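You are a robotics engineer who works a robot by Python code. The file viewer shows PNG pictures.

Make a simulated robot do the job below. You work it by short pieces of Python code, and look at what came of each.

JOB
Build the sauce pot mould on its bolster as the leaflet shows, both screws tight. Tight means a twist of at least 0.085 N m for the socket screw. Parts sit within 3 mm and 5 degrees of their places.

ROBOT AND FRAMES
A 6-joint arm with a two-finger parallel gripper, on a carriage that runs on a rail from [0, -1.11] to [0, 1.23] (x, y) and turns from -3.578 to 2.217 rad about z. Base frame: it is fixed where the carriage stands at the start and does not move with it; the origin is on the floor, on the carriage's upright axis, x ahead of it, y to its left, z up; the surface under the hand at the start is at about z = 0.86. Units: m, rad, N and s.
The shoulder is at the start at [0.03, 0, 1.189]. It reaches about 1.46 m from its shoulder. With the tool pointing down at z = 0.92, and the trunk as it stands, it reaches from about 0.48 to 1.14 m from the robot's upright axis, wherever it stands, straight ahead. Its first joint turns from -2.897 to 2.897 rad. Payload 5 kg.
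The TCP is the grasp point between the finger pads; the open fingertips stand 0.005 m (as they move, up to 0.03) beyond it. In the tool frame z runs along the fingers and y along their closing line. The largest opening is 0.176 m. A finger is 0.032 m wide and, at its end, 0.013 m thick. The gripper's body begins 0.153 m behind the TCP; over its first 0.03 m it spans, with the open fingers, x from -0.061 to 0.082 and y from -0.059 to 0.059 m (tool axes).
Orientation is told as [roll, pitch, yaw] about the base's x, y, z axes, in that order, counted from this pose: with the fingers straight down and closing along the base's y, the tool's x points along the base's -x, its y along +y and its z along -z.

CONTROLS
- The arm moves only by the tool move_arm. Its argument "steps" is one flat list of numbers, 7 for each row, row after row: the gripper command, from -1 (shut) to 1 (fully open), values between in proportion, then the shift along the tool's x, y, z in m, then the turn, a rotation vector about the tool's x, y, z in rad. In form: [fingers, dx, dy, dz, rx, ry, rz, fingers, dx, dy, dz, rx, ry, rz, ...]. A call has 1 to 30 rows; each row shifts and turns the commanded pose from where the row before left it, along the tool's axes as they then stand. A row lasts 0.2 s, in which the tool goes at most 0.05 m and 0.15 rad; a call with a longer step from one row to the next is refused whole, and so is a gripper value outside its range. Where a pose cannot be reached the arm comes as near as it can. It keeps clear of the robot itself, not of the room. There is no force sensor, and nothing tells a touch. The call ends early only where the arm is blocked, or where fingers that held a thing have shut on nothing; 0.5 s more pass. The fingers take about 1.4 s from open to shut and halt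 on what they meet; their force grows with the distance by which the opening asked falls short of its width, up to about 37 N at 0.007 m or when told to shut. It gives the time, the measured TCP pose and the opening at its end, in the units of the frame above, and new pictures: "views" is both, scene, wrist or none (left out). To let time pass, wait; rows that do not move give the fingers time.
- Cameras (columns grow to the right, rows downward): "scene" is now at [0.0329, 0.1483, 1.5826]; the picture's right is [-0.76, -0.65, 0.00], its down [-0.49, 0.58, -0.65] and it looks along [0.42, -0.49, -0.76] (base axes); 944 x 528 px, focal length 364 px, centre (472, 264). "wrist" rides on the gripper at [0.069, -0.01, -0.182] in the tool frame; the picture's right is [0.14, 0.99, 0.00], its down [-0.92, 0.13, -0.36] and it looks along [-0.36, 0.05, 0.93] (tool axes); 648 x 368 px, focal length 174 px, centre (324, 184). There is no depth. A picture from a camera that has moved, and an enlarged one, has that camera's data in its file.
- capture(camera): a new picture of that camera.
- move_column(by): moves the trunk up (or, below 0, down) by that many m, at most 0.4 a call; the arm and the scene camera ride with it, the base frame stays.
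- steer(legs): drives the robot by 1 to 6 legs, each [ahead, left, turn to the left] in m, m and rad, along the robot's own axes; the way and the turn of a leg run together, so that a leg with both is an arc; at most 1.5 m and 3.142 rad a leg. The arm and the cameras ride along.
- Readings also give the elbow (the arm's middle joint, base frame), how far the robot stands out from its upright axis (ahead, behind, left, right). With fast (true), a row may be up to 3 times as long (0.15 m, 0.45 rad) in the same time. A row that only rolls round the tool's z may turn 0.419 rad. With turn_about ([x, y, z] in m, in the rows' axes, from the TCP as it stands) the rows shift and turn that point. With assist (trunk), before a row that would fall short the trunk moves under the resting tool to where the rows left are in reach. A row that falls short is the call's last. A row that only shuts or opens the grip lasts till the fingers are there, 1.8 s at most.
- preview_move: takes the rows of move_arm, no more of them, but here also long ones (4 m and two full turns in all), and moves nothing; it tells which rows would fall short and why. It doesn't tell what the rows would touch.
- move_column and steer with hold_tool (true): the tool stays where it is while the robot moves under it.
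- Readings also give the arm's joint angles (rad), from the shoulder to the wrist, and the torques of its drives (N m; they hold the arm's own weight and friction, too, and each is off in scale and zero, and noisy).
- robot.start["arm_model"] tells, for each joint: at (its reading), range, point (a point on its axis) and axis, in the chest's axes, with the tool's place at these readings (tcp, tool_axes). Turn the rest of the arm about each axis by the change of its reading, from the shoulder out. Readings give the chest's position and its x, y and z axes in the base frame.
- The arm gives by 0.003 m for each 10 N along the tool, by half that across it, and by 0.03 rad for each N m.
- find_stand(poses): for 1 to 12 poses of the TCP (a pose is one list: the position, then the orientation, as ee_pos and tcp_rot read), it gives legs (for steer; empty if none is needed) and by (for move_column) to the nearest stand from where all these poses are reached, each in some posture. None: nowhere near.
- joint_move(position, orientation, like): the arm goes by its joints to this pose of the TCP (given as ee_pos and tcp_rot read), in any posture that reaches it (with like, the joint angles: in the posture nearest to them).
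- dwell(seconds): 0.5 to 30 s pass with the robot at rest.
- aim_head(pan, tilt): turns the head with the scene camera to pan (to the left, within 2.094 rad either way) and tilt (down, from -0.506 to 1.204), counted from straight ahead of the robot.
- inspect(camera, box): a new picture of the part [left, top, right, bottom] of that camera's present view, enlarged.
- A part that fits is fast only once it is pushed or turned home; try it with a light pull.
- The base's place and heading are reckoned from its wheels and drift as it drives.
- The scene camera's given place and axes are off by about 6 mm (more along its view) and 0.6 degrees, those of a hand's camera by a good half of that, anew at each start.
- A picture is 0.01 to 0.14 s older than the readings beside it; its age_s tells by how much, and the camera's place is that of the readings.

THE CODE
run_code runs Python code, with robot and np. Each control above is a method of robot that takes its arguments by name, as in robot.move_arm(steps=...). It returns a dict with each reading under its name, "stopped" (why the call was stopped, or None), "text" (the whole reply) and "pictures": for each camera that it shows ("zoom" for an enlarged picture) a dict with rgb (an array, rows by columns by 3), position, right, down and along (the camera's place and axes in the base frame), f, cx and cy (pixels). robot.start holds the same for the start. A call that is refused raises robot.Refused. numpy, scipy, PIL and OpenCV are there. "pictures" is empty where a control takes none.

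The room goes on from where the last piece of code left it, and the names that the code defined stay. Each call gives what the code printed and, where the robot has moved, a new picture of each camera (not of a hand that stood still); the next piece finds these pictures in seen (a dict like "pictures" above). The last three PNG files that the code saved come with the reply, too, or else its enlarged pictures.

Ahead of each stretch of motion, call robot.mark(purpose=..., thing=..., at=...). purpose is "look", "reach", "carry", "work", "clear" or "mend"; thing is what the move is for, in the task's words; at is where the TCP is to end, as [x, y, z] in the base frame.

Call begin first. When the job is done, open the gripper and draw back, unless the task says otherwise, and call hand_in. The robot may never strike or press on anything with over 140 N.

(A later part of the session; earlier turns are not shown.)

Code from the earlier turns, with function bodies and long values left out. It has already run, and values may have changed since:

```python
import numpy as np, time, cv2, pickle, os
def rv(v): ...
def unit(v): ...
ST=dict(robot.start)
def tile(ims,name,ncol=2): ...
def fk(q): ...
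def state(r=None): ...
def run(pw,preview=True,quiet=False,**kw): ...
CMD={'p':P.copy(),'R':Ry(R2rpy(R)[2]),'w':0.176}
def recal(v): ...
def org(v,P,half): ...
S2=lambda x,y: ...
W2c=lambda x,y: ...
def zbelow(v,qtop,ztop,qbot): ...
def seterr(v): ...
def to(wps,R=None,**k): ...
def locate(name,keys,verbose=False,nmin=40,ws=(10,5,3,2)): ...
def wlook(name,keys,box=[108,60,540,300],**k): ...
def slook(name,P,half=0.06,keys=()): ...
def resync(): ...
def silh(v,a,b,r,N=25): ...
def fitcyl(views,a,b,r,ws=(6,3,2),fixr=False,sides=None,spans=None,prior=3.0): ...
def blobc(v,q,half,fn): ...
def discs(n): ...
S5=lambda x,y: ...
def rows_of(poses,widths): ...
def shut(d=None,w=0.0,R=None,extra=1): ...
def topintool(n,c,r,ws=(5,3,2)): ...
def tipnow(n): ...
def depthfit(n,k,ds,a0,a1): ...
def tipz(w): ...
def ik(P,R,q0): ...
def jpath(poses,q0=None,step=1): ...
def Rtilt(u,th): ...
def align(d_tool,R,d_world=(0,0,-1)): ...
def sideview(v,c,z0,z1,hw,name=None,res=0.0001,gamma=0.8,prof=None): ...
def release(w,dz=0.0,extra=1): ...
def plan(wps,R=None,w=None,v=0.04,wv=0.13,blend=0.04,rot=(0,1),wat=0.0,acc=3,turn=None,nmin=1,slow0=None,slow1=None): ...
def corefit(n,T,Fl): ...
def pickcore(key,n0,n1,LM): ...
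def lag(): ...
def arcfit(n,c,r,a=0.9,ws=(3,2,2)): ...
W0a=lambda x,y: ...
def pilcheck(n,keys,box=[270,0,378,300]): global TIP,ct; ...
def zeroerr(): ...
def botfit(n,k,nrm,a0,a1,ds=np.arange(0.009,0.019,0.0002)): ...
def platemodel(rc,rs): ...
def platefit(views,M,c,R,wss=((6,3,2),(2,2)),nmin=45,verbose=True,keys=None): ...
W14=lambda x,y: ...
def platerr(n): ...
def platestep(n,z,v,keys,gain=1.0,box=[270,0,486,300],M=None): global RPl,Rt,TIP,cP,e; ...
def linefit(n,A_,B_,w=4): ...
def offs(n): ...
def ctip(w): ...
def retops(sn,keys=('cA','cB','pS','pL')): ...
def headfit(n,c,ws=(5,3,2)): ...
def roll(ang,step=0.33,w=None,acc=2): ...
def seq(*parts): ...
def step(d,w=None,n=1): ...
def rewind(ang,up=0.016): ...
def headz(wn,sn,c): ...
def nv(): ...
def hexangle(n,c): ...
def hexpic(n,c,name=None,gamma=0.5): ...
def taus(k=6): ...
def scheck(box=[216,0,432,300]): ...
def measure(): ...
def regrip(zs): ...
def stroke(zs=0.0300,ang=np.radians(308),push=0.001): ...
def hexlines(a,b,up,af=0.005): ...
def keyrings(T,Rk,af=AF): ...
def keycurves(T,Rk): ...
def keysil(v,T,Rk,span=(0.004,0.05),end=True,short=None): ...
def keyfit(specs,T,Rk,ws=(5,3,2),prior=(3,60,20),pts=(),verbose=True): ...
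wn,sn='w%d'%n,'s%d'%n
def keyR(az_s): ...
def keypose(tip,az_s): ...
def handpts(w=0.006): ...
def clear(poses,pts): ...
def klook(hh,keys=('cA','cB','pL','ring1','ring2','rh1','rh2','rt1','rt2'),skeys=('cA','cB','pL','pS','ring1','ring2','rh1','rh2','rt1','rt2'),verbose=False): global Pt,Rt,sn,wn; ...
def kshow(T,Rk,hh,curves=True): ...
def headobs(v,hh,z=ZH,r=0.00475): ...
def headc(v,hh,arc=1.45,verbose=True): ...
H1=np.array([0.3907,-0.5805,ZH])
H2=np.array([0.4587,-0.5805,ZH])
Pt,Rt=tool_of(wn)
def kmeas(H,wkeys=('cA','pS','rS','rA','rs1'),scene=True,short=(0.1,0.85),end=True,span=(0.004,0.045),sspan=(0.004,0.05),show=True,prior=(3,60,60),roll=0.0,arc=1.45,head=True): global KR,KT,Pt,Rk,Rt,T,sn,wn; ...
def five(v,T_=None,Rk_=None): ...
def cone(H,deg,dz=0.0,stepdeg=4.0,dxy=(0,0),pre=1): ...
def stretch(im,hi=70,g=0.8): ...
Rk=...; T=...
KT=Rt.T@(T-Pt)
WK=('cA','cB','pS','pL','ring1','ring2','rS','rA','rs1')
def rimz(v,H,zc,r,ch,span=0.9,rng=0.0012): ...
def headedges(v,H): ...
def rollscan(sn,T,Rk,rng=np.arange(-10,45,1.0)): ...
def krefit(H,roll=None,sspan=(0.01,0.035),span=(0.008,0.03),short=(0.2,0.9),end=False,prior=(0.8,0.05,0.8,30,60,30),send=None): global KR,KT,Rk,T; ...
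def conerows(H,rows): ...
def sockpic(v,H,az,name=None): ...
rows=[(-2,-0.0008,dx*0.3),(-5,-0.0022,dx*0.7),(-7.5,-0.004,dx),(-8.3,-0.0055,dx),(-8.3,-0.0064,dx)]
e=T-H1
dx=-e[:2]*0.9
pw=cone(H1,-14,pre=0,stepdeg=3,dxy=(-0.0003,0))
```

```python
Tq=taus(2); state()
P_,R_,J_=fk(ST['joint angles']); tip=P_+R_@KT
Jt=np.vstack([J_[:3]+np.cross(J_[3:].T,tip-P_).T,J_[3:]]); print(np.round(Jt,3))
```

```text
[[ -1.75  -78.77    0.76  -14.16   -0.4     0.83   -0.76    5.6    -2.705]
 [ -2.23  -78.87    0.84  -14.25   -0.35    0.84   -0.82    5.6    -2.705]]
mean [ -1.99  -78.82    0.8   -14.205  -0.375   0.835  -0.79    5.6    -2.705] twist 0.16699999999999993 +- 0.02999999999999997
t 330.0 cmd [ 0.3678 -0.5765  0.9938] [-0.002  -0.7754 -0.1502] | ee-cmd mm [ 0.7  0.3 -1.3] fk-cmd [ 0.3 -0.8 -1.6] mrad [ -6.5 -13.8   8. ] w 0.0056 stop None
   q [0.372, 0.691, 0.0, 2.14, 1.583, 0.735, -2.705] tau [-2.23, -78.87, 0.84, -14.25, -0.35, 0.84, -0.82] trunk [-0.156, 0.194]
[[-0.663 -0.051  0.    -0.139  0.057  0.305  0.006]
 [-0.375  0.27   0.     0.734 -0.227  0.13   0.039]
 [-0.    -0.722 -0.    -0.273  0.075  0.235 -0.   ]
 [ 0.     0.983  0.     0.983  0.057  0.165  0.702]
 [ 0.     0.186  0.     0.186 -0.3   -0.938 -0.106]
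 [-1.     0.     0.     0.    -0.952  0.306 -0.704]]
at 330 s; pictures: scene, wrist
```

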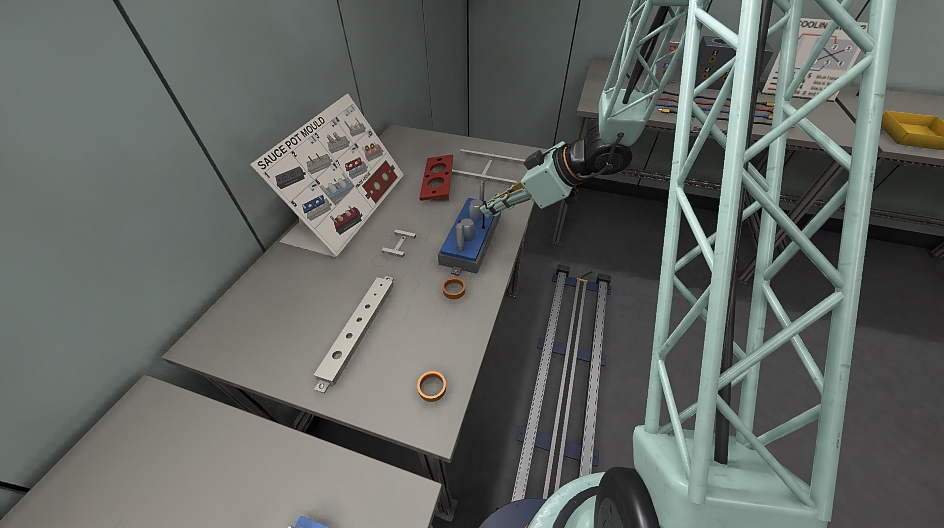

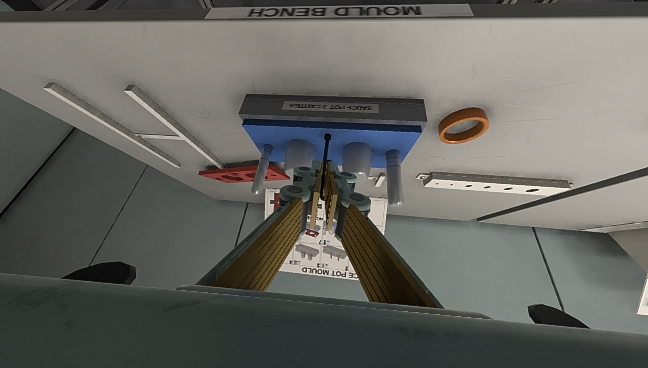

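```python
def tipplan(wps,kt,**k):
    """plan for the tool point kt, in the commanded frame"""
    save=CMD['p']; CMD['p']=save+CMD['R']@kt
    try: poses,ws=plan(wps,**k)
    finally: CMD['p']=save
    return [(p-R@kt,R) for p,R in poses],ws
KTn=np.array([0.0391,-0.0004,0.0723]); dK=unit([0.705,0,0.709]); nK=unit(np.cross([0,1,0],dK)); 
def KRof(roll):
    s=np.cos(np.radians(roll))*np.array([0,1.,0])+np.sin(np.radians(roll))*nK; return np.array([s,dK,np.cross(s,dK)]).T
KT,KR=KTn.copy(),KRof(32)
ERRf=dict(p=np.array([-0.0003,-0.0004,-0.0008]),R=rv(np.array([-0.001,-0.005,0.001])))
Ph,Rh=keypose(H2+[0,0,0.010],213); Rc=ERRf['R'].T@Rh; tipc=Ph-ERRf['p']+Rc@KT
pw=seq(lambda:conerows(H1,[(1.5,0.0),(3,0.0004),(4,0.002),(4,0.005)]),
       lambda:tipplan([np.r_[H1[:2],0.94],np.r_[tipc[:2],0.94],tipc],KT,R=Rc,v=0.012,wv=0.14,rot=(0.04,0.95),blend=0.012,slow0=(0.002,0.004)))
jpath(pw[0],step=3); kp=keyrings(KT,KR).mean(1); kp=np.vstack([kp,KT-np.outer([0.02,0.04],KR[:,1])])
print(len(pw[0]),np.round(clear(pw[0],handpts()).min(0),3),np.round(clear(pw[0],kp).min(0),3))
print(np.round([P+R@KT for P,R in pw[0]],4))
print(robot.preview_move(steps=[float(x) for r in rows_of(*pw) for x in r])['text'])
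```

```text
[ 0.368 -0.577  0.994] [ 0.37  0.69  0.    2.13  1.53  0.73 -2.66]
[ 0.368 -0.578  0.999] [ 0.38  0.69  0.    2.1   1.46  0.75 -2.63]
[ 0.369 -0.582  1.013] [ 0.38  0.7   0.    2.    1.23  0.83 -2.53]
[ 0.388 -0.591  1.019] [ 0.35  0.79  0.    1.74  0.87  1.08 -2.46]
[ 0.411 -0.598  1.019] [ 0.28  0.9   0.    1.47  0.63  1.35 -2.51]
[ 0.437 -0.602  1.019] [ 0.18  1.01  0.    1.2   0.44  1.6  -2.63]
[ 0.459 -0.603  1.01 ] [ 0.11  1.09  0.    1.02  0.31  1.76 -2.76]
20 [0.072 0.04  0.032 0.022 0.299 0.103] [0.074 0.078 0.024 0.024 0.294 0.055]
[[ 0.3902 -0.5805  0.9147]
 [ 0.3902 -0.5805  0.9151]
 [ 0.3902 -0.5804  0.9167]
 [ 0.3902 -0.5804  0.9197]
 [ 0.3902 -0.5805  0.9212]
 [ 0.3904 -0.5805  0.9265]
 [ 0.3917 -0.5805  0.9342]
 [ 0.3967 -0.5805  0.939 ]
 [ 0.4028 -0.5804  0.94  ]
 [ 0.4087 -0.5804  0.94  ]
 [ 0.4144 -0.5803  0.94  ]
 [ 0.4199 -0.5803  0.94  ]
 [ 0.4255 -0.5803  0.94  ]
 [ 0.4311 -0.5802  0.94  ]
 [ 0.437  -0.5802  0.94  ]
 [ 0.4433 -0.5801  0.94  ]
 [ 0.4504 -0.5801  0.9397]
 [ 0.4566 -0.58    0.9361]
 [ 0.4585 -0.58    0.9308]
 [ 0.4586 -0.58    0.9285]]
every row is in reach
at 330 s; pictures: scene, wrist
```

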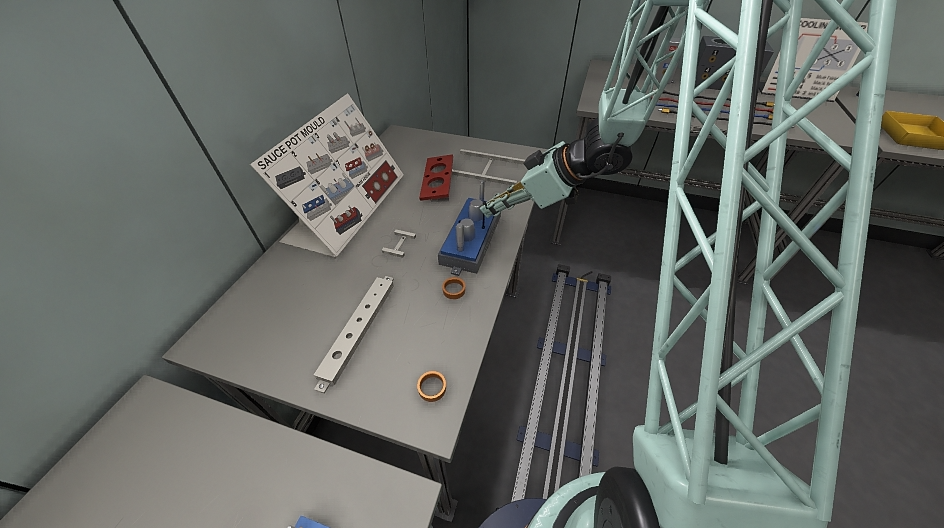

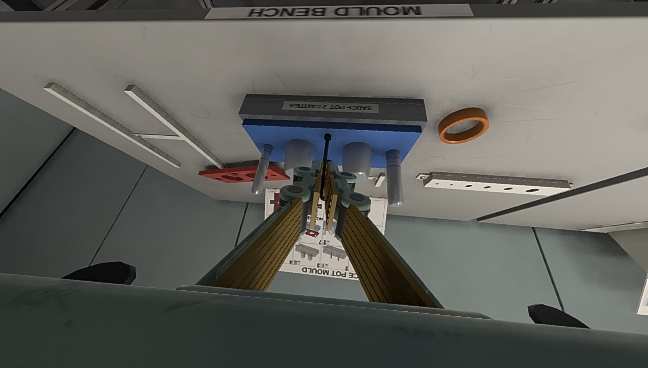

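```python
robot.mark(purpose='carry',thing='hex key',at=[float(x) for x in Ph-[0,0,0.014]])
run(pw)
WK=('cA','cB','pS','pL','ring1','ring2','rS','rA','rs1','rs2','rh1','rh2')
kmeas(H2,wkeys=WK,head=True,end=False,span=(0.004,0.03),sspan=(0.012,0.04),prior=(0.8,0.05,0.8,30,0.5,30),short=None,show=False); krefit(H2,end=True,send=False,prior=(1,1,1,30,60,30),sspan=(0.012,0.04)); kshow(T,Rk,H2)
az=np.degrees(np.arctan2(Rk[1,0],Rk[0,0])); tile([sockpic(wn,H2,az),sockpic(sn,H1,117.8)],'c.png')
```

```text
t 334.4 cmd [ 0.459  -0.6034  1.0074] [ 0.007  -0.7836  1.5823] | ee-cmd mm [-1.   1.   0.4] fk-cmd [-0.6  0.7 -0.9] mrad [ 1.9 -4.2  6.8] w 0.0056 stop None
   q [0.106, 1.094, 0.0, 1.021, 0.304, 1.756, -2.77] tau [-5.08, -112.46, 0.73, -25.67, 0.68, 1.89, -0.99] trunk [-0.156, 0.194]
s98 landmarks {'cA': 0.06, 'cB': 0.03, 'pL': 0.03, 'pS': 0.05, 'ring1': 0.02, 'ring2': 0.03, 'rh1': 0.02, 'rh2': 0.02, 'rt1': 0.06, 'rt2': 0.05} [ 0.   -0.04 -0.   -0.04  0.01  0.06]
(array([-0.782 , -1.4502, -0.5649,  0.1488,  0.7031, -0.7617]), {'cA': 0.27, 'pS': 0.15, 'rh1': 0.06, 'rh2': 0.16})
  outer [ 0.1  -0.16  0.  ] 73 chamfer [ 0.1  -0.26  0.  ] 6.4 73
seen tool [ 457.37 -603.78 1006.61] [ 0.0026 -0.7858  1.5915] | seen-cmd [-1.63 -0.41 -0.78] [ 2.2 -3.1  6.1] | seen-read [-0.81 -1.22 -0.53] [ 0.1  0.7 -0.8]
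key tip [ 457.01 -579.12  927.85] d [-0.0023  0.0015 -1.    ] s [-0.836 -0.549  0.001] med px 0.09 83 x [-0.56  0.   -1.01  1.26  0.01 -1.23]
key in tool [38.28 -0.35 73.11] [0.7063 0.0004 0.7079] roll 32.0
tip-head [-1.69  1.38 10.2 ] az -146.7
key tip [ 457.04 -579.01  927.49] d [-0.0006  0.0005 -1.    ] s [-0.854 -0.521  0.   ] med px 0.1 111 x [  -0.07    0.36   -0.09    1.64 -141.12    0.97]
scan -10.0 key in tool [38.46 -0.37 73.44] [ 0.7071 -0.0012  0.7071] roll 30.1
tip-head [-1.66  1.49  9.84] az -148.6
at 334 s; pictures: scene, wrist, a.png, c.png
```

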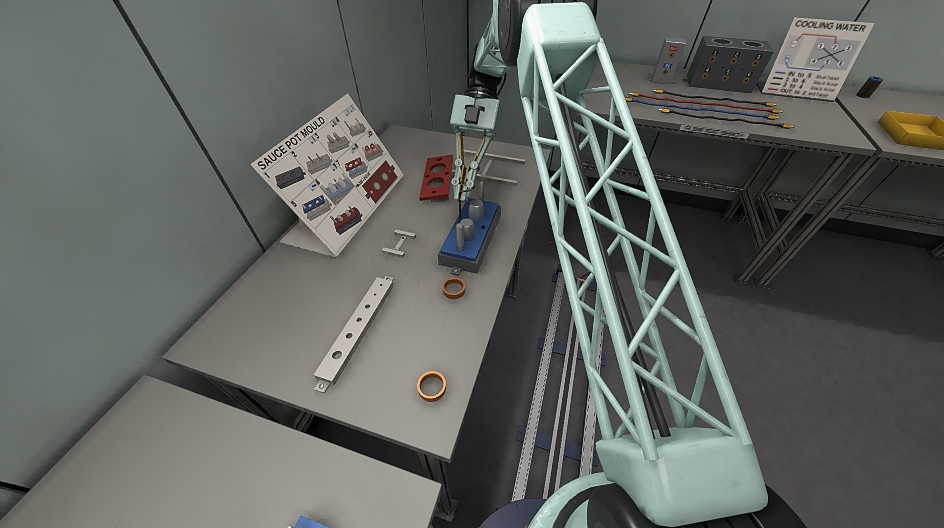

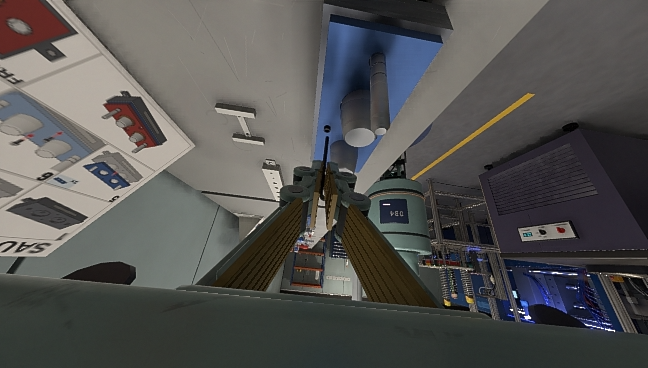

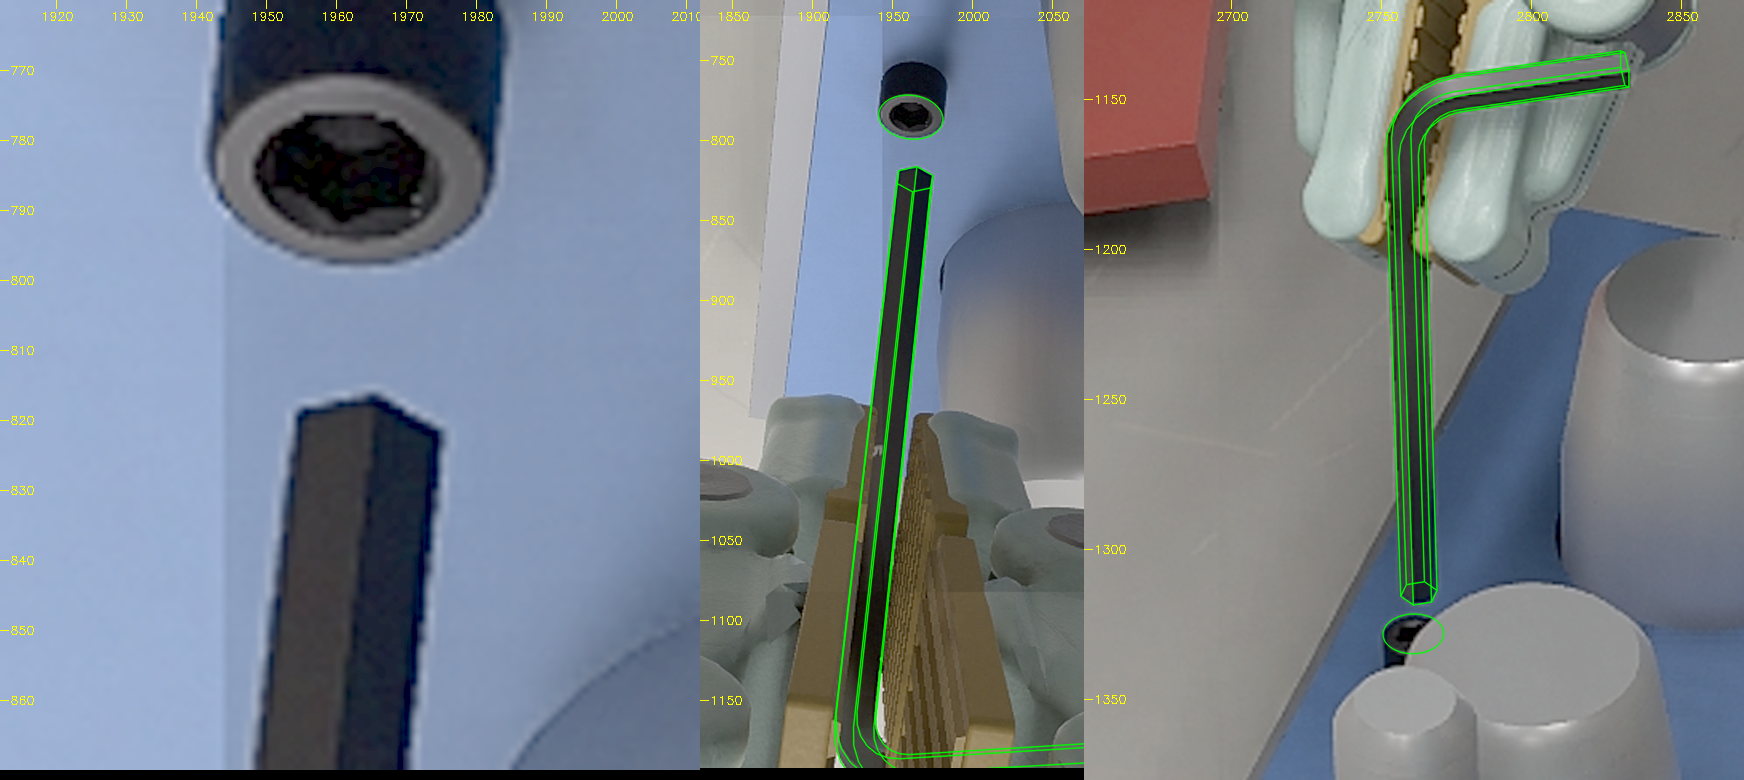

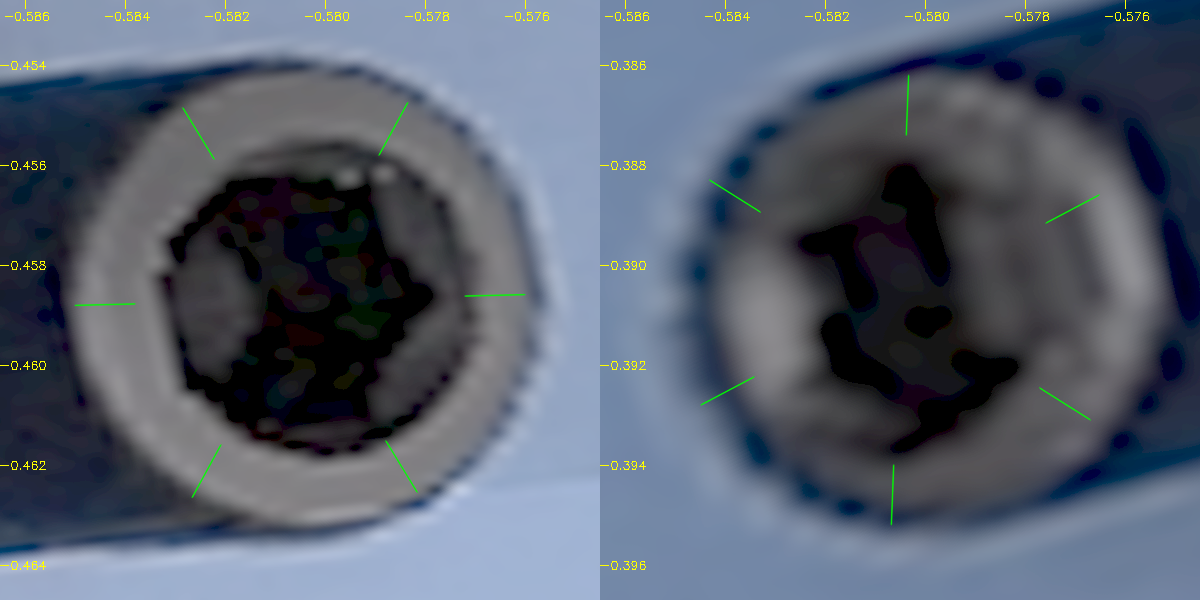

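```python
e=T-H2; dx=-e[:2]*0.85
rows=[(0.3,-0.0008,dx*0.4),(0.7,-0.0025,dx*0.85),(1,-0.005,dx),(1,-0.007,dx),(1,-0.008,dx)]
run(conerows(T,rows))
kmeas(H2,wkeys=WK,head=False,end=False,span=(0.006,0.03),sspan=(0.008,0.04),prior=(0.5,0.05,0.5,30,60,30),short=(0.2,0.9))
```

```text
t 335.6 cmd [ 0.4608 -0.6046  0.9994] [ 0.0071 -0.7837  1.5997] | ee-cmd mm [-0.9  0.5  0.4] fk-cmd [0.2 0.8 1.2] mrad [-5.1 -7.3  3.8] w 0.0056 stop None
   q [0.101, 1.101, 0.0, 1.014, 0.297, 1.751, -2.78] tau [-4.07, -113.96, 0.65, -26.48, 0.64, 1.91, -0.91] trunk [-0.156, 0.194]
s99 landmarks {'cA': 0.1, 'cB': 0.03, 'pL': 0.05, 'pS': 0.08, 'ring1': 0.02, 'ring2': 0.04, 'rh1': 0.02, 'rh2': 0.02, 'rt1': 0.05, 'rt2': 0.06} [ 0.02 -0.04 -0.01 -0.02  0.   -0.  ]
(array([-0.4153, -1.0518, -0.8755,  0.1051,  0.3462, -0.1653]), {'cA': 0.16, 'pS': 0.1, 'rh1': 0.03, 'rh2': 0.02})
seen tool [ 460.07 -605.01  999.35] [-0.0028 -0.7784  1.6102] | seen-cmd [-0.77 -0.39 -0.04] [-5.1 -7.2  3.6] | seen-read [-0.41 -1.04 -0.85] [ 0.1  0.3 -0.2]
key tip [ 459.64 -581.05  920.05] d [ 0.0002  0.0002 -1.    ] s [-0.84  -0.542 -0.   ] med px 0.11 105 x [  0.17   0.     0.16  -7.7  -10.09   1.02]
key in tool [38.62 -0.3  73.28] [0.702  0.0018 0.7122] roll 30.7
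tip-head [ 0.94 -0.55  2.4 ] az -147.2
at 336 s; pictures: scene, wrist, a.png
```

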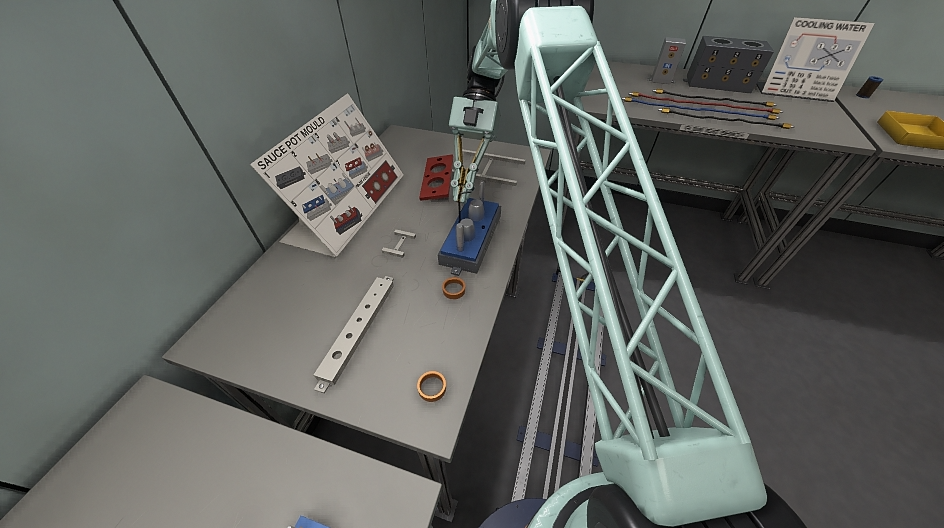

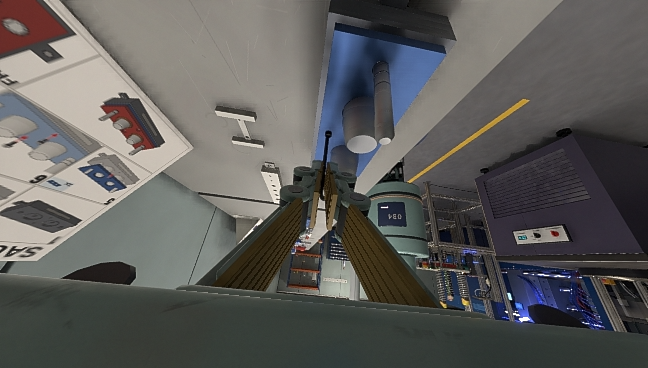

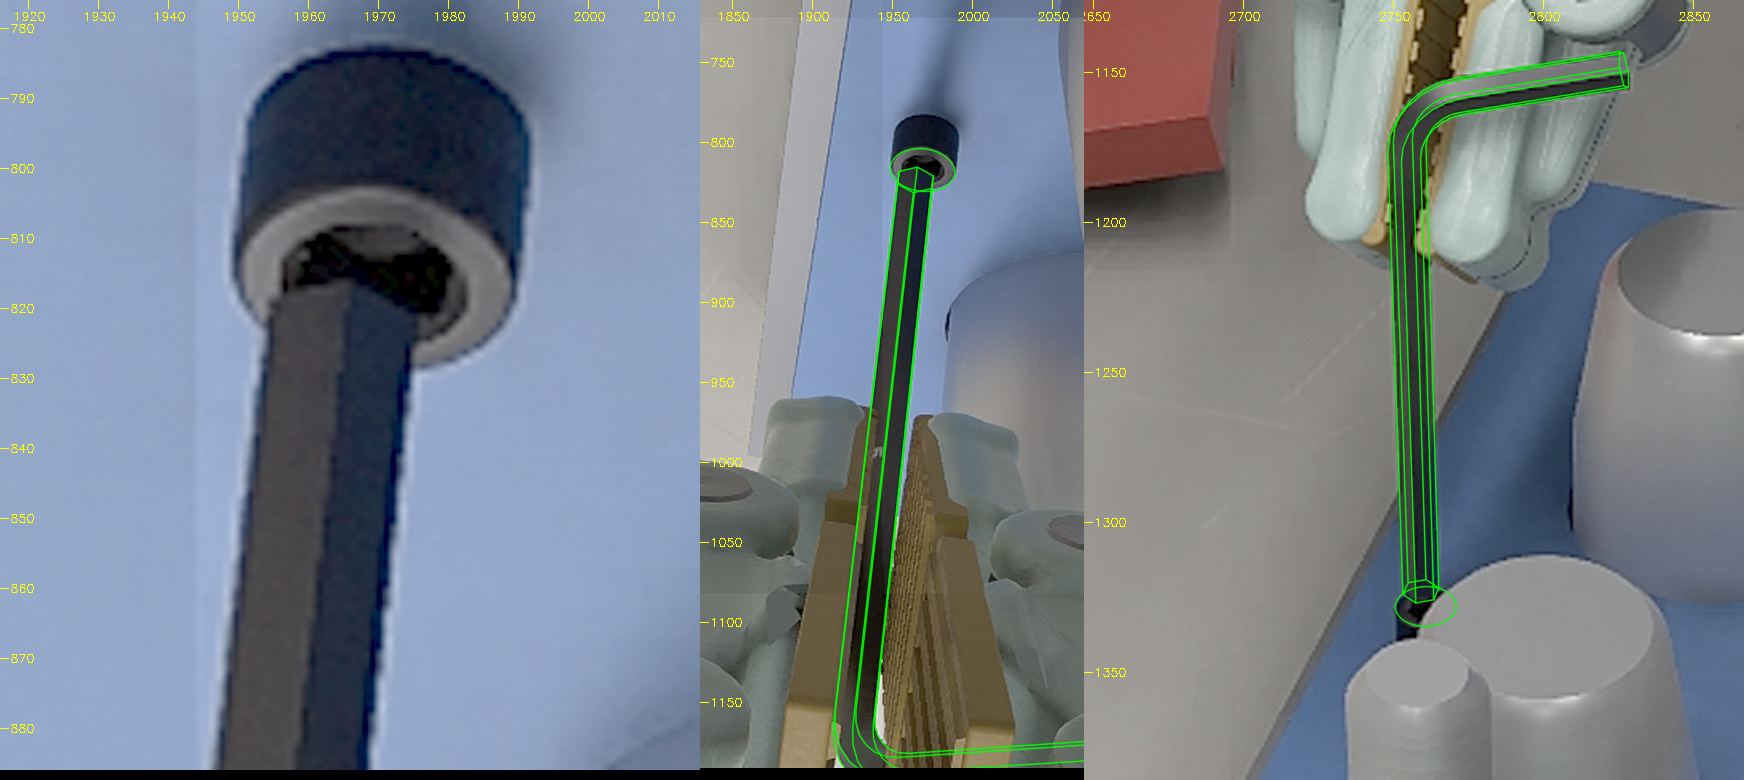

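```python
e=T-H2; dx=-e[:2]*0.7
run(conerows(T,[(0,-z,dx) for z in (0.0005,0.0015,0.0029,0.0043,0.0054,0.0058)]))
kmeas(H2,wkeys=WK,head=False,end=False,span=(0.008,0.03),sspan=(0.012,0.04),prior=(0.5,0.05,0.5,30,60,30),short=(0.2,0.9))
```

```text
t 337.1 cmd [ 0.4602 -0.6042  0.9936] [ 0.0071 -0.7837  1.5997] | ee-cmd mm [-1.   1.2 -0.6] fk-cmd [-0.6 -0.  -0.6] mrad [-3.4 -8.2  2.9] w 0.0056 stop None
   q [0.103, 1.108, 0.0, 1.016, 0.297, 1.744, -2.784] tau [-4.55, -113.46, 0.69, -26.45, 0.56, 1.92, -0.96] trunk [-0.156, 0.194]
s100 landmarks {'cA': 0.08, 'cB': 0.04, 'pL': 0.06, 'pS': 0.09, 'ring1': 0.03, 'ring2': 0.05, 'rh1': 0.03, 'rh2': 0.04, 'rt1': 0.04, 'rt2': 0.05} [ 0.01 -0.05 -0.04  0.    0.03 -0.01]
(array([-0.1095, -0.6028, -0.4963,  0.4852,  0.3008, -0.2783]), {'cA': 0.19, 'pS': 0.12, 'rh1': 0.05, 'rh2': 0.01})
seen tool [ 459.32 -604.18  992.58] [-0.0038 -0.7799  1.6102] | seen-cmd [-0.87  0.05 -1.01] [-3.5 -7.8  2.8] | seen-read [-0.09 -0.56 -0.41] [ 0.5  0.3 -0.3]
key tip [ 458.54 -579.45  913.32] d [-0.0067  0.0253 -0.9997] s [-0.843 -0.537 -0.008] med px 0.11 106 x [ -0.01  -0.01  -0.77 -23.87   4.71   6.34]
key in tool [38.14  0.09 73.75] [0.6848 0.0085 0.7287] roll 30.4
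tip-head [-0.16  1.05 -4.33] az -147.5
at 337 s; pictures: scene, wrist, a.png
```

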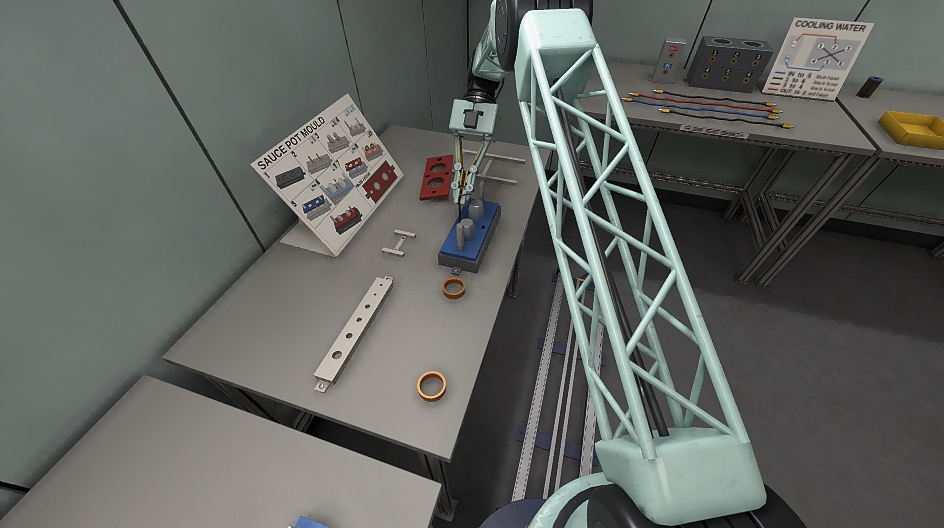

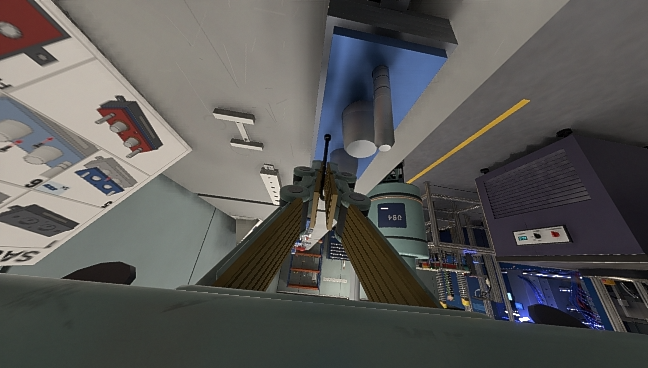

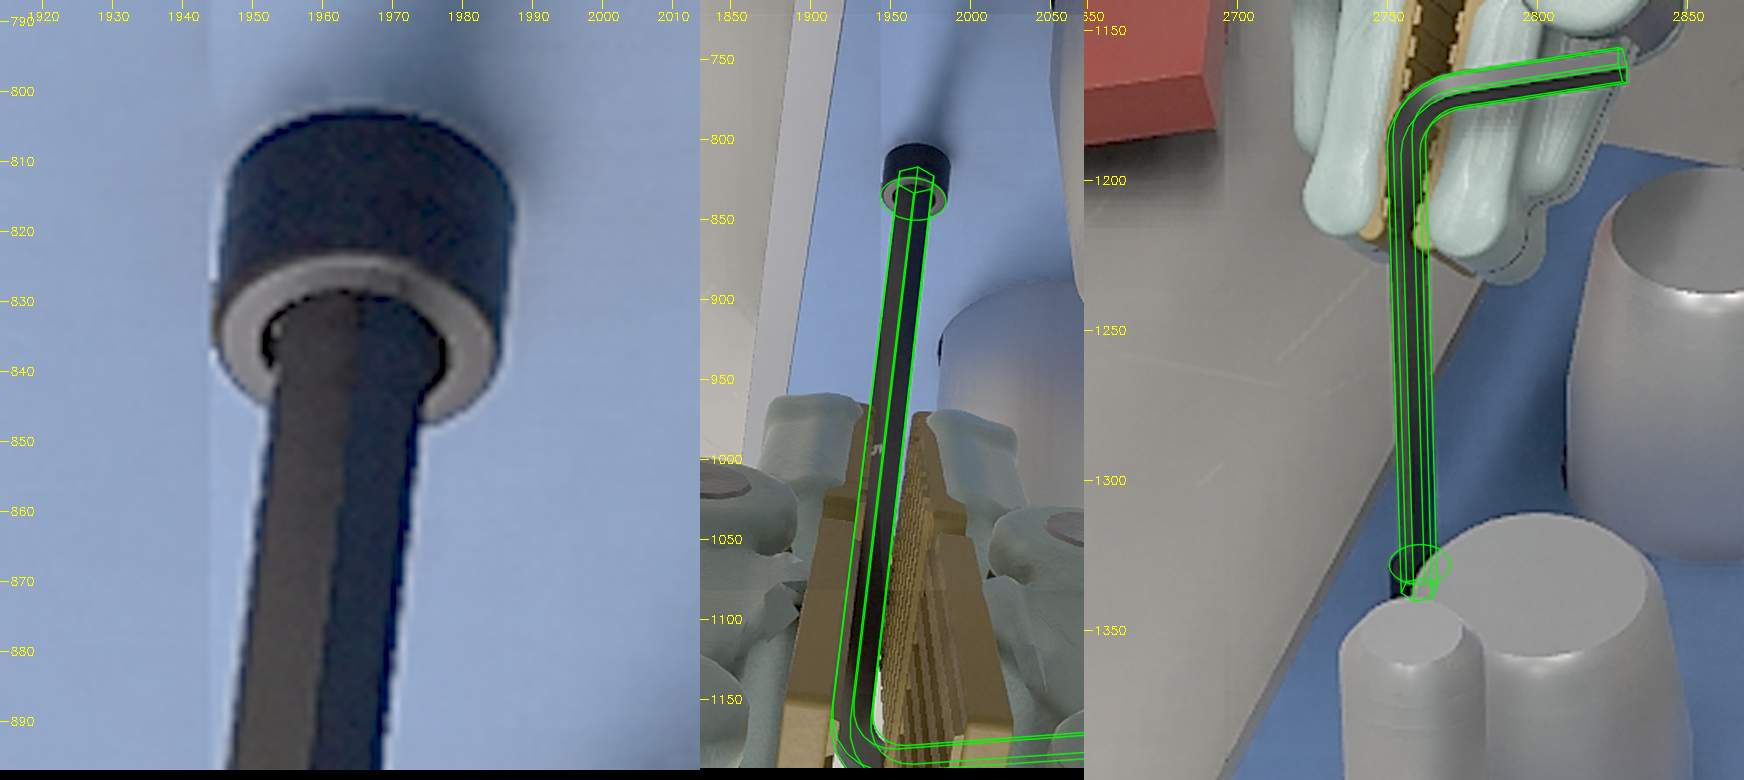

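```python
KT=np.array([0.03862,-0.0003,0.07328]); KR=KRof(30.5)
print((Pt+Rt@KT-H2)*1e3)
pw=cone(H2,-42,pre=0,stepdeg=4.5,dz=0.0003); jpath(pw[0],step=4)
robot.mark(purpose='work',thing='socket screw',at=[float(x) for x in pw[0][-1][0]])
run(pw)
kmeas(H2,wkeys=WK,head=False,end=False,span=(0.02,0.035),sspan=(0.012,0.04),prior=(0.3,0.05,0.3,8,0.5,8),short=None,show=False); krefit(H2,roll=0,span=(0.02,0.035),sspan=(0.012,0.04),prior=(0.3,0.05,0.3,8,60,8)); kshow(T,Rk,H2)
```

```text
[ 0.2452  0.3958 -4.328 ]
[ 0.46  -0.604  0.994] [ 0.11  1.11  0.    1.02  0.31  1.74 -2.76]
[ 0.453 -0.603  0.994] [ 0.17  1.04  0.    1.17  0.44  1.59 -2.63]
[ 0.447 -0.601  0.994] [ 0.22  0.97  0.    1.35  0.58  1.41 -2.53]
t 339.9 cmd [ 0.4442 -0.5986  0.9939] [ 0.0078 -0.7776  0.8662] | ee-cmd mm [ 0.3  1.5 -1.4] fk-cmd [-0.5 -0.5 -0.8] mrad [-5.4 -2.8  4.3] w 0.0056 stop None
   q [0.246, 0.93, 0.0, 1.452, 0.66, 1.307, -2.494] tau [-1.94, -104.92, 1.32, -23.64, 1.56, 1.97, -0.99] trunk [-0.156, 0.194]
s101 landmarks {'cA': 0.13, 'cB': 0.09, 'pL': 0.07, 'ring1': 0.04, 'ring2': 0.07, 'rh1': 0.05, 'rh2': 0.04, 'rt1': 0.08, 'rt2': 0.08} [ 0.04 -0.04 -0.05 -0.03  0.03  0.02]
(array([-1.0268, -1.0661, -0.2721,  1.5691, -0.5472, -0.6546]), {'cA': 0.11, 'cB': 0.24, 'pS': 0.17, 'pL': 0.16, 'ring1': 0.06, 'rS': 0.32, 'rA': 0.18, 'rs1': 0.02})
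seen tool [ 443.2  -599.11  992.82] [ 0.0008 -0.7773  0.875 ] | seen-cmd [-0.98 -0.54 -1.07] [-3.4 -3.7  3.9] | seen-read [-0.89 -1.01  0.  ] [ 1.6 -0.5 -0.7]
key tip [ 458.72 -580.63  913.5 ] d [-0.0003  0.0059 -1.    ] s [-0.987  0.162  0.001] med px 0.09 86 x [  0.02  -0.    -0.32 -10.03  -0.01   1.92]
key in tool [38.43 -0.12 73.47] [0.6982 0.0034 0.7158] roll 30.5
tip-head [ 0.02 -0.13 -4.15] az 170.7
key tip [ 458.74 -580.64  913.49] d [ 0.0004  0.0051 -1.    ] s [-0.986  0.169  0.   ] med px 0.09 106 x [-0.02  0.01  0.01  0.72  6.8   0.8 ]
scan 0 key in tool [38.44 -0.15 73.47] [0.6984 0.0024 0.7157] roll 30.1
tip-head [ 0.04 -0.14 -4.16] az 170.3
at 340 s; pictures: scene, wrist, a.png
```

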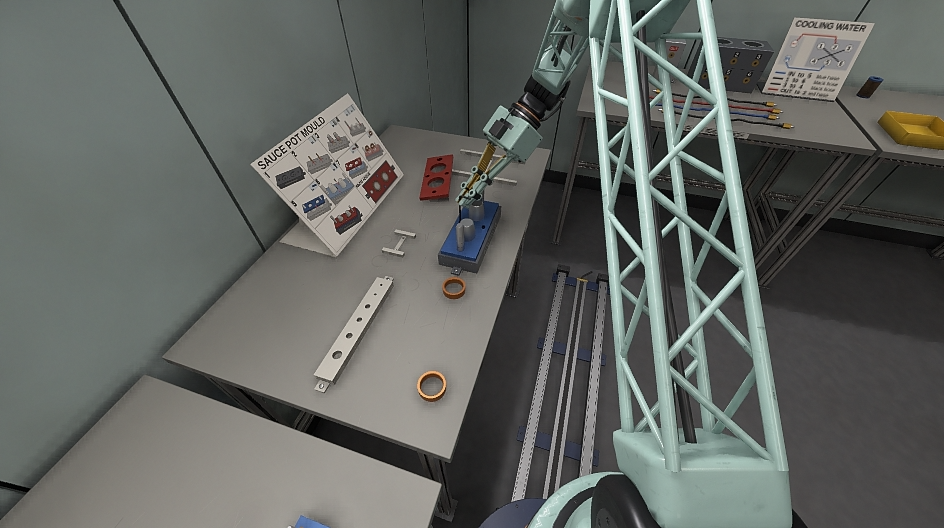

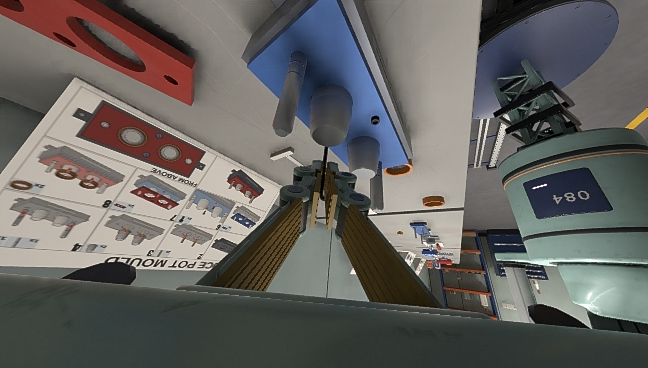

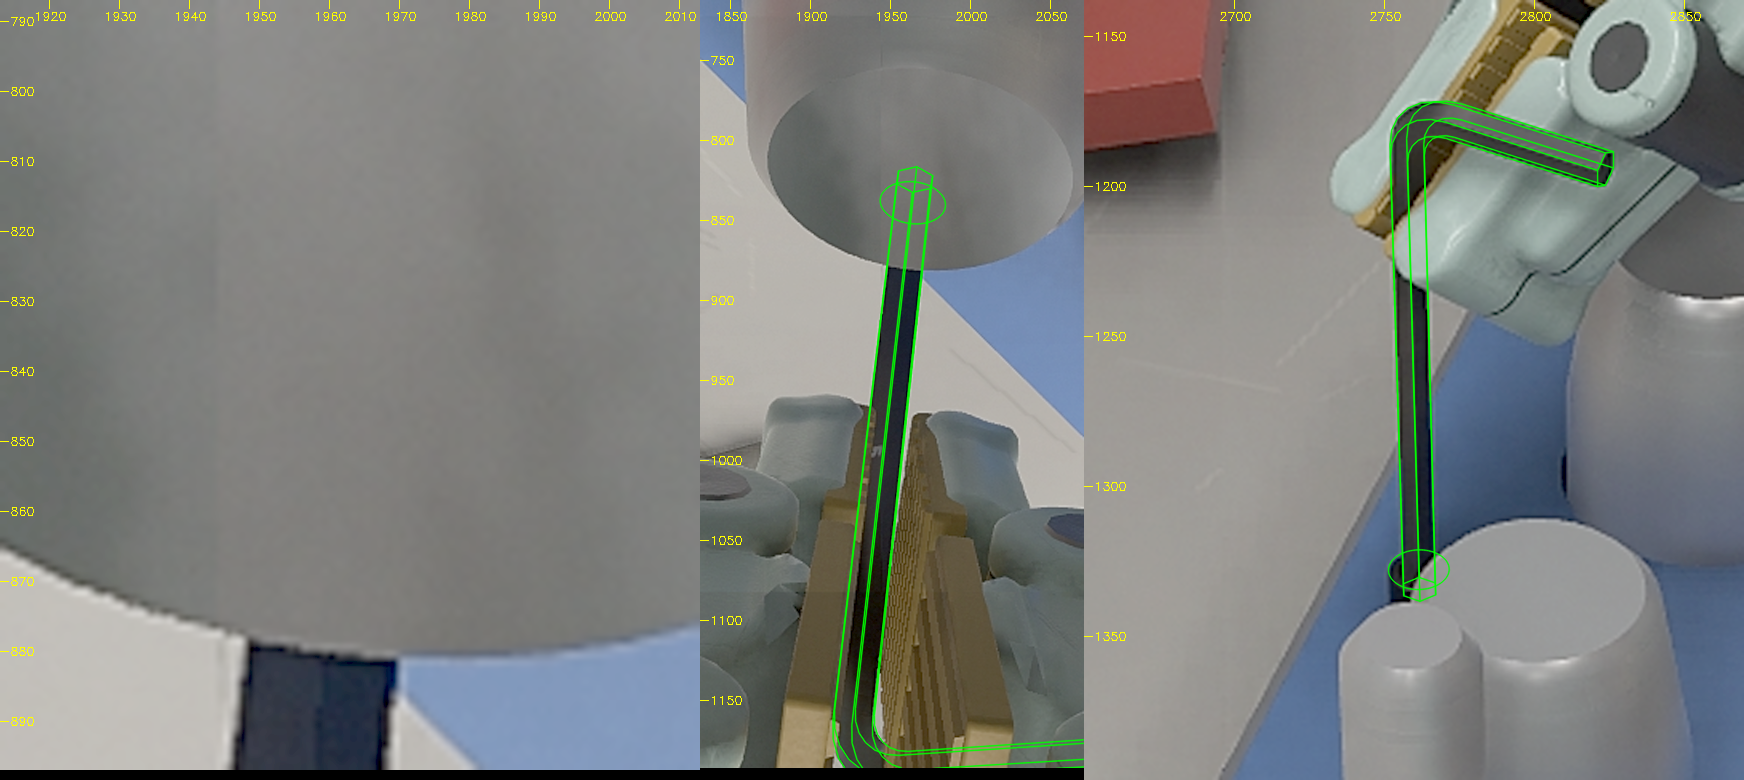

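```python
pw=cone(H2,-34,pre=0,stepdeg=4.5,dxy=(0.0002,0.0003))
robot.mark(purpose='work',thing='socket screw',at=[float(x) for x in pw[0][-1][0]])
run(pw)
kmeas(H2,wkeys=WK,head=False,end=False,span=(0.01,0.035),sspan=(0.012,0.04),prior=(0.5,0.05,0.5,12,0.5,12),short=None,show=False); krefit(H2,roll=2,span=(0.01,0.035),sspan=(0.012,0.04),prior=(0.5,0.05,0.5,12,60,12)); kshow(T,Rk,H2)
```

```text
t 342.5 cmd [ 0.4366 -0.5864  0.9939] [ 0.0068 -0.7747  0.2735] | ee-cmd mm [-1.3  1.5 -2.4] fk-cmd [-1.   0.7 -2. ] mrad [-6.2 -8.9  0.9] w 0.0056 stop None
   q [0.3, 0.782, 0.0, 1.854, 1.105, 0.908, -2.485] tau [-3.66, -89.01, 0.85, -17.79, -0.03, 1.51, -0.88] trunk [-0.156, 0.194]
s102 landmarks {'cB': 0.03, 'pL': 0.04, 'ring1': 0.02, 'ring2': 0.01, 'rh1': 0.03, 'rh2': 0.02, 'rt1': 0.05, 'rt2': 0.04} [-0.02 -0.01 -0.03 -0.01  0.05  0.02]
(array([-1.2115, -0.6036,  1.0941, -0.5037,  0.5236,  0.2147]), {'cA': 0.09, 'cB': 0.09, 'rA': 0.08, 'rs1': 0.05, 'rs2': 0.08})
seen tool [ 434.19 -585.9   992.66] [-0.0057 -0.7813  0.2833] | seen-cmd [-2.44  0.52 -1.23] [-6.8 -8.8  1. ] | seen-read [-1.26 -0.61  0.98] [-0.5  0.5  0.2]
key tip [ 458.74 -580.53  913.44] d [ 0.02   -0.0119 -0.9997] s [-0.72   0.693 -0.023] med px 0.13 86 x [-1.29 -0.    0.03  0.93 -0.07 17.1 ]
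key in tool [37.99 -1.28 73.91] [ 0.6928 -0.0129  0.7211] roll 30.1
tip-head [ 0.04 -0.03 -4.21] az 136.1
key tip [ 458.68 -580.6   913.43] d [ 0.0176 -0.0151 -0.9997] s [-0.715  0.699 -0.023] med px 0.14 105 x [-0.01  0.01  0.1   3.97 43.38  0.48]
scan 2 key in tool [38.06 -1.34 73.87] [ 0.695  -0.0153  0.7188] roll 29.6
tip-head [-0.02 -0.1  -4.22] az 135.6
at 342 s; pictures: scene, wrist, a.png
```

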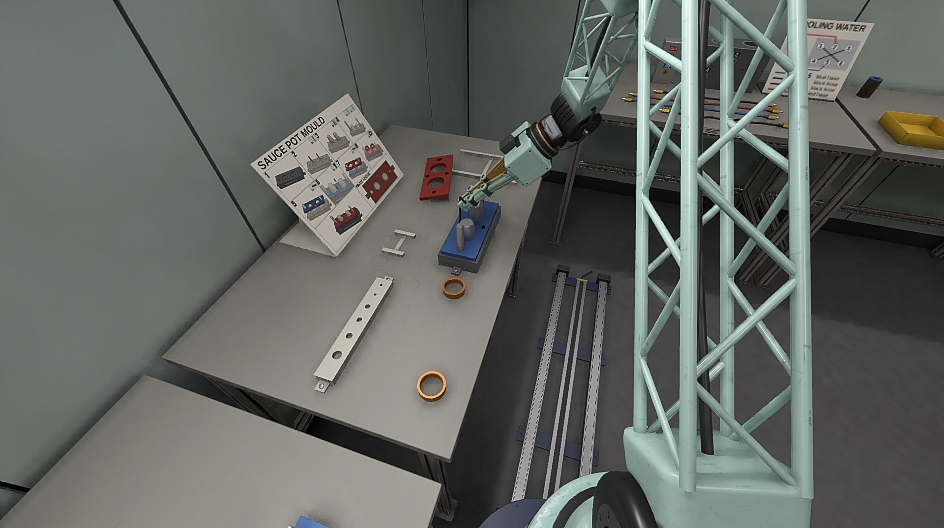

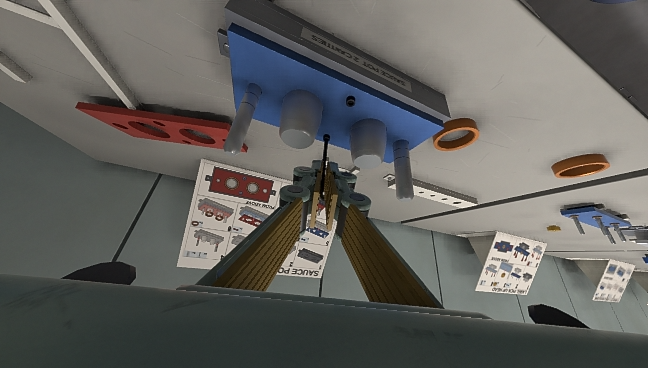

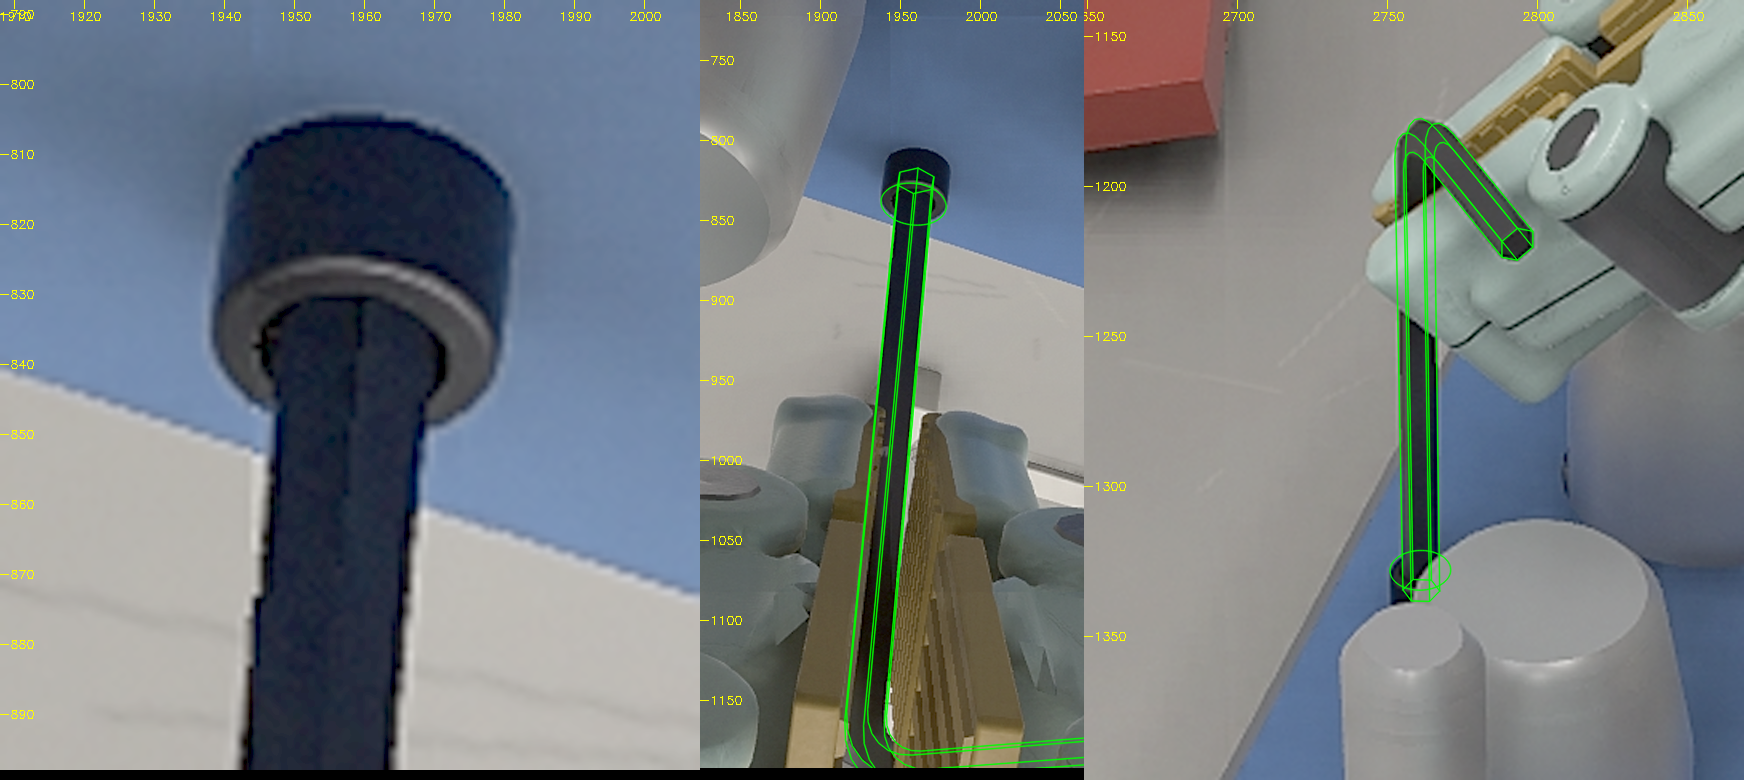

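```python
pw=cone(H2,-22,pre=0,stepdeg=4,dxy=(0.0009,-0.0008))
robot.mark(purpose='work',thing='socket screw',at=[float(x) for x in pw[0][-1][0]])
run(pw)
kmeas(H2,wkeys=WK,head=False,end=False,span=(0.01,0.035),sspan=(0.012,0.036),prior=(0.8,0.05,0.8,12,0.5,12),short=None,show=False); krefit(H2,roll=2,span=(0.01,0.035),sspan=(0.012,0.036),prior=(0.5,0.05,0.5,12,60,12)); kshow(T,Rk,H2)
print([ (v,headedges(v,H2)) for v in ('w95','w98','w100','w102',wn)],headedges(wn,H1),headedges('w102',H1))
```

```text
t 344.6 cmd [ 0.4373 -0.5776  0.9939] [ 0.0024 -0.7719 -0.1071] | ee-cmd mm [-0.4  1.1 -2.1] fk-cmd [-1.1  0.6 -1.4] mrad [-6.  -6.4  5.4] w 0.0056 stop None
   q [0.272, 0.705, 0.0, 2.079, 1.573, 0.707, -2.625] tau [-4.62, -78.72, 0.21, -10.77, 0.64, 2.01, -1.81] trunk [-0.156, 0.194]
s103 landmarks {'cB': 0.09, 'pL': 0.11, 'pS': 0.51, 'ring1': 0.07, 'ring2': 0.12, 'rh1': 0.06, 'rh2': 0.04, 'rt1': 0.1, 'rt2': 0.07} [-0.04 -0.01  0.02  0.05 -0.03 -0.14]
(array([-1.4672,  0.5413, -0.3731, -2.9353, -4.1967, -1.0013]), {'cA': 0.16, 'cB': 0.16, 'pS': 0.15, 'pL': 0.1, 'rS': 0.24, 'rs1': 1.02, 'rs2': 0.22})
seen tool [ 435.38 -576.64  992.52] [-0.0082 -0.7833 -0.0948] | seen-cmd [-1.91  1.   -1.37] [ -8.7 -10.6   4.7] | seen-read [-1.14  0.14  0.38] [-2.9 -4.2 -1. ]
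key tip [ 458.6  -580.66  913.31] d [-0.0024 -0.015  -0.9999] s [-0.404  0.914 -0.013] med px 0.14 86 x [  0.93  -0.     1.38  10.71  -0.07 -12.98]
key in tool [39.25 -1.21 72.72] [ 0.7063 -0.0093  0.7079] roll 29.6
tip-head [-0.1  -0.16 -4.34] az 113.9
key tip [ 458.92 -580.66  913.31] d [ 0.0119 -0.0149 -0.9998] s [-0.442  0.897 -0.019] med px 0.17 100 x [ -0.14  -0.01  -0.29 -12.91  -6.5    6.21]
scan 2 key in tool [39.02 -1.17 72.94] [ 0.6961 -0.0078  0.7179] roll 32.0
tip-head [ 0.22 -0.16 -4.34] az 116.2
[('w95', (np.float64(-0.512), np.float64(-6.31))), ('w98', (np.float64(-0.22), np.float64(-6.266))), ('w100', (np.float64(-0.283), np.float64(-6.238))), ('w102', (np.float64(-0.583), np.float64(-6.364))), ('w103', (np.float64(-0.667), np.float64(-6.42)))] (np.float64(-0.547), np.float64(-6.473)) (np.float64(-0.495), np.float64(-6.5))
at 345 s; pictures: scene, wrist, a.png
```

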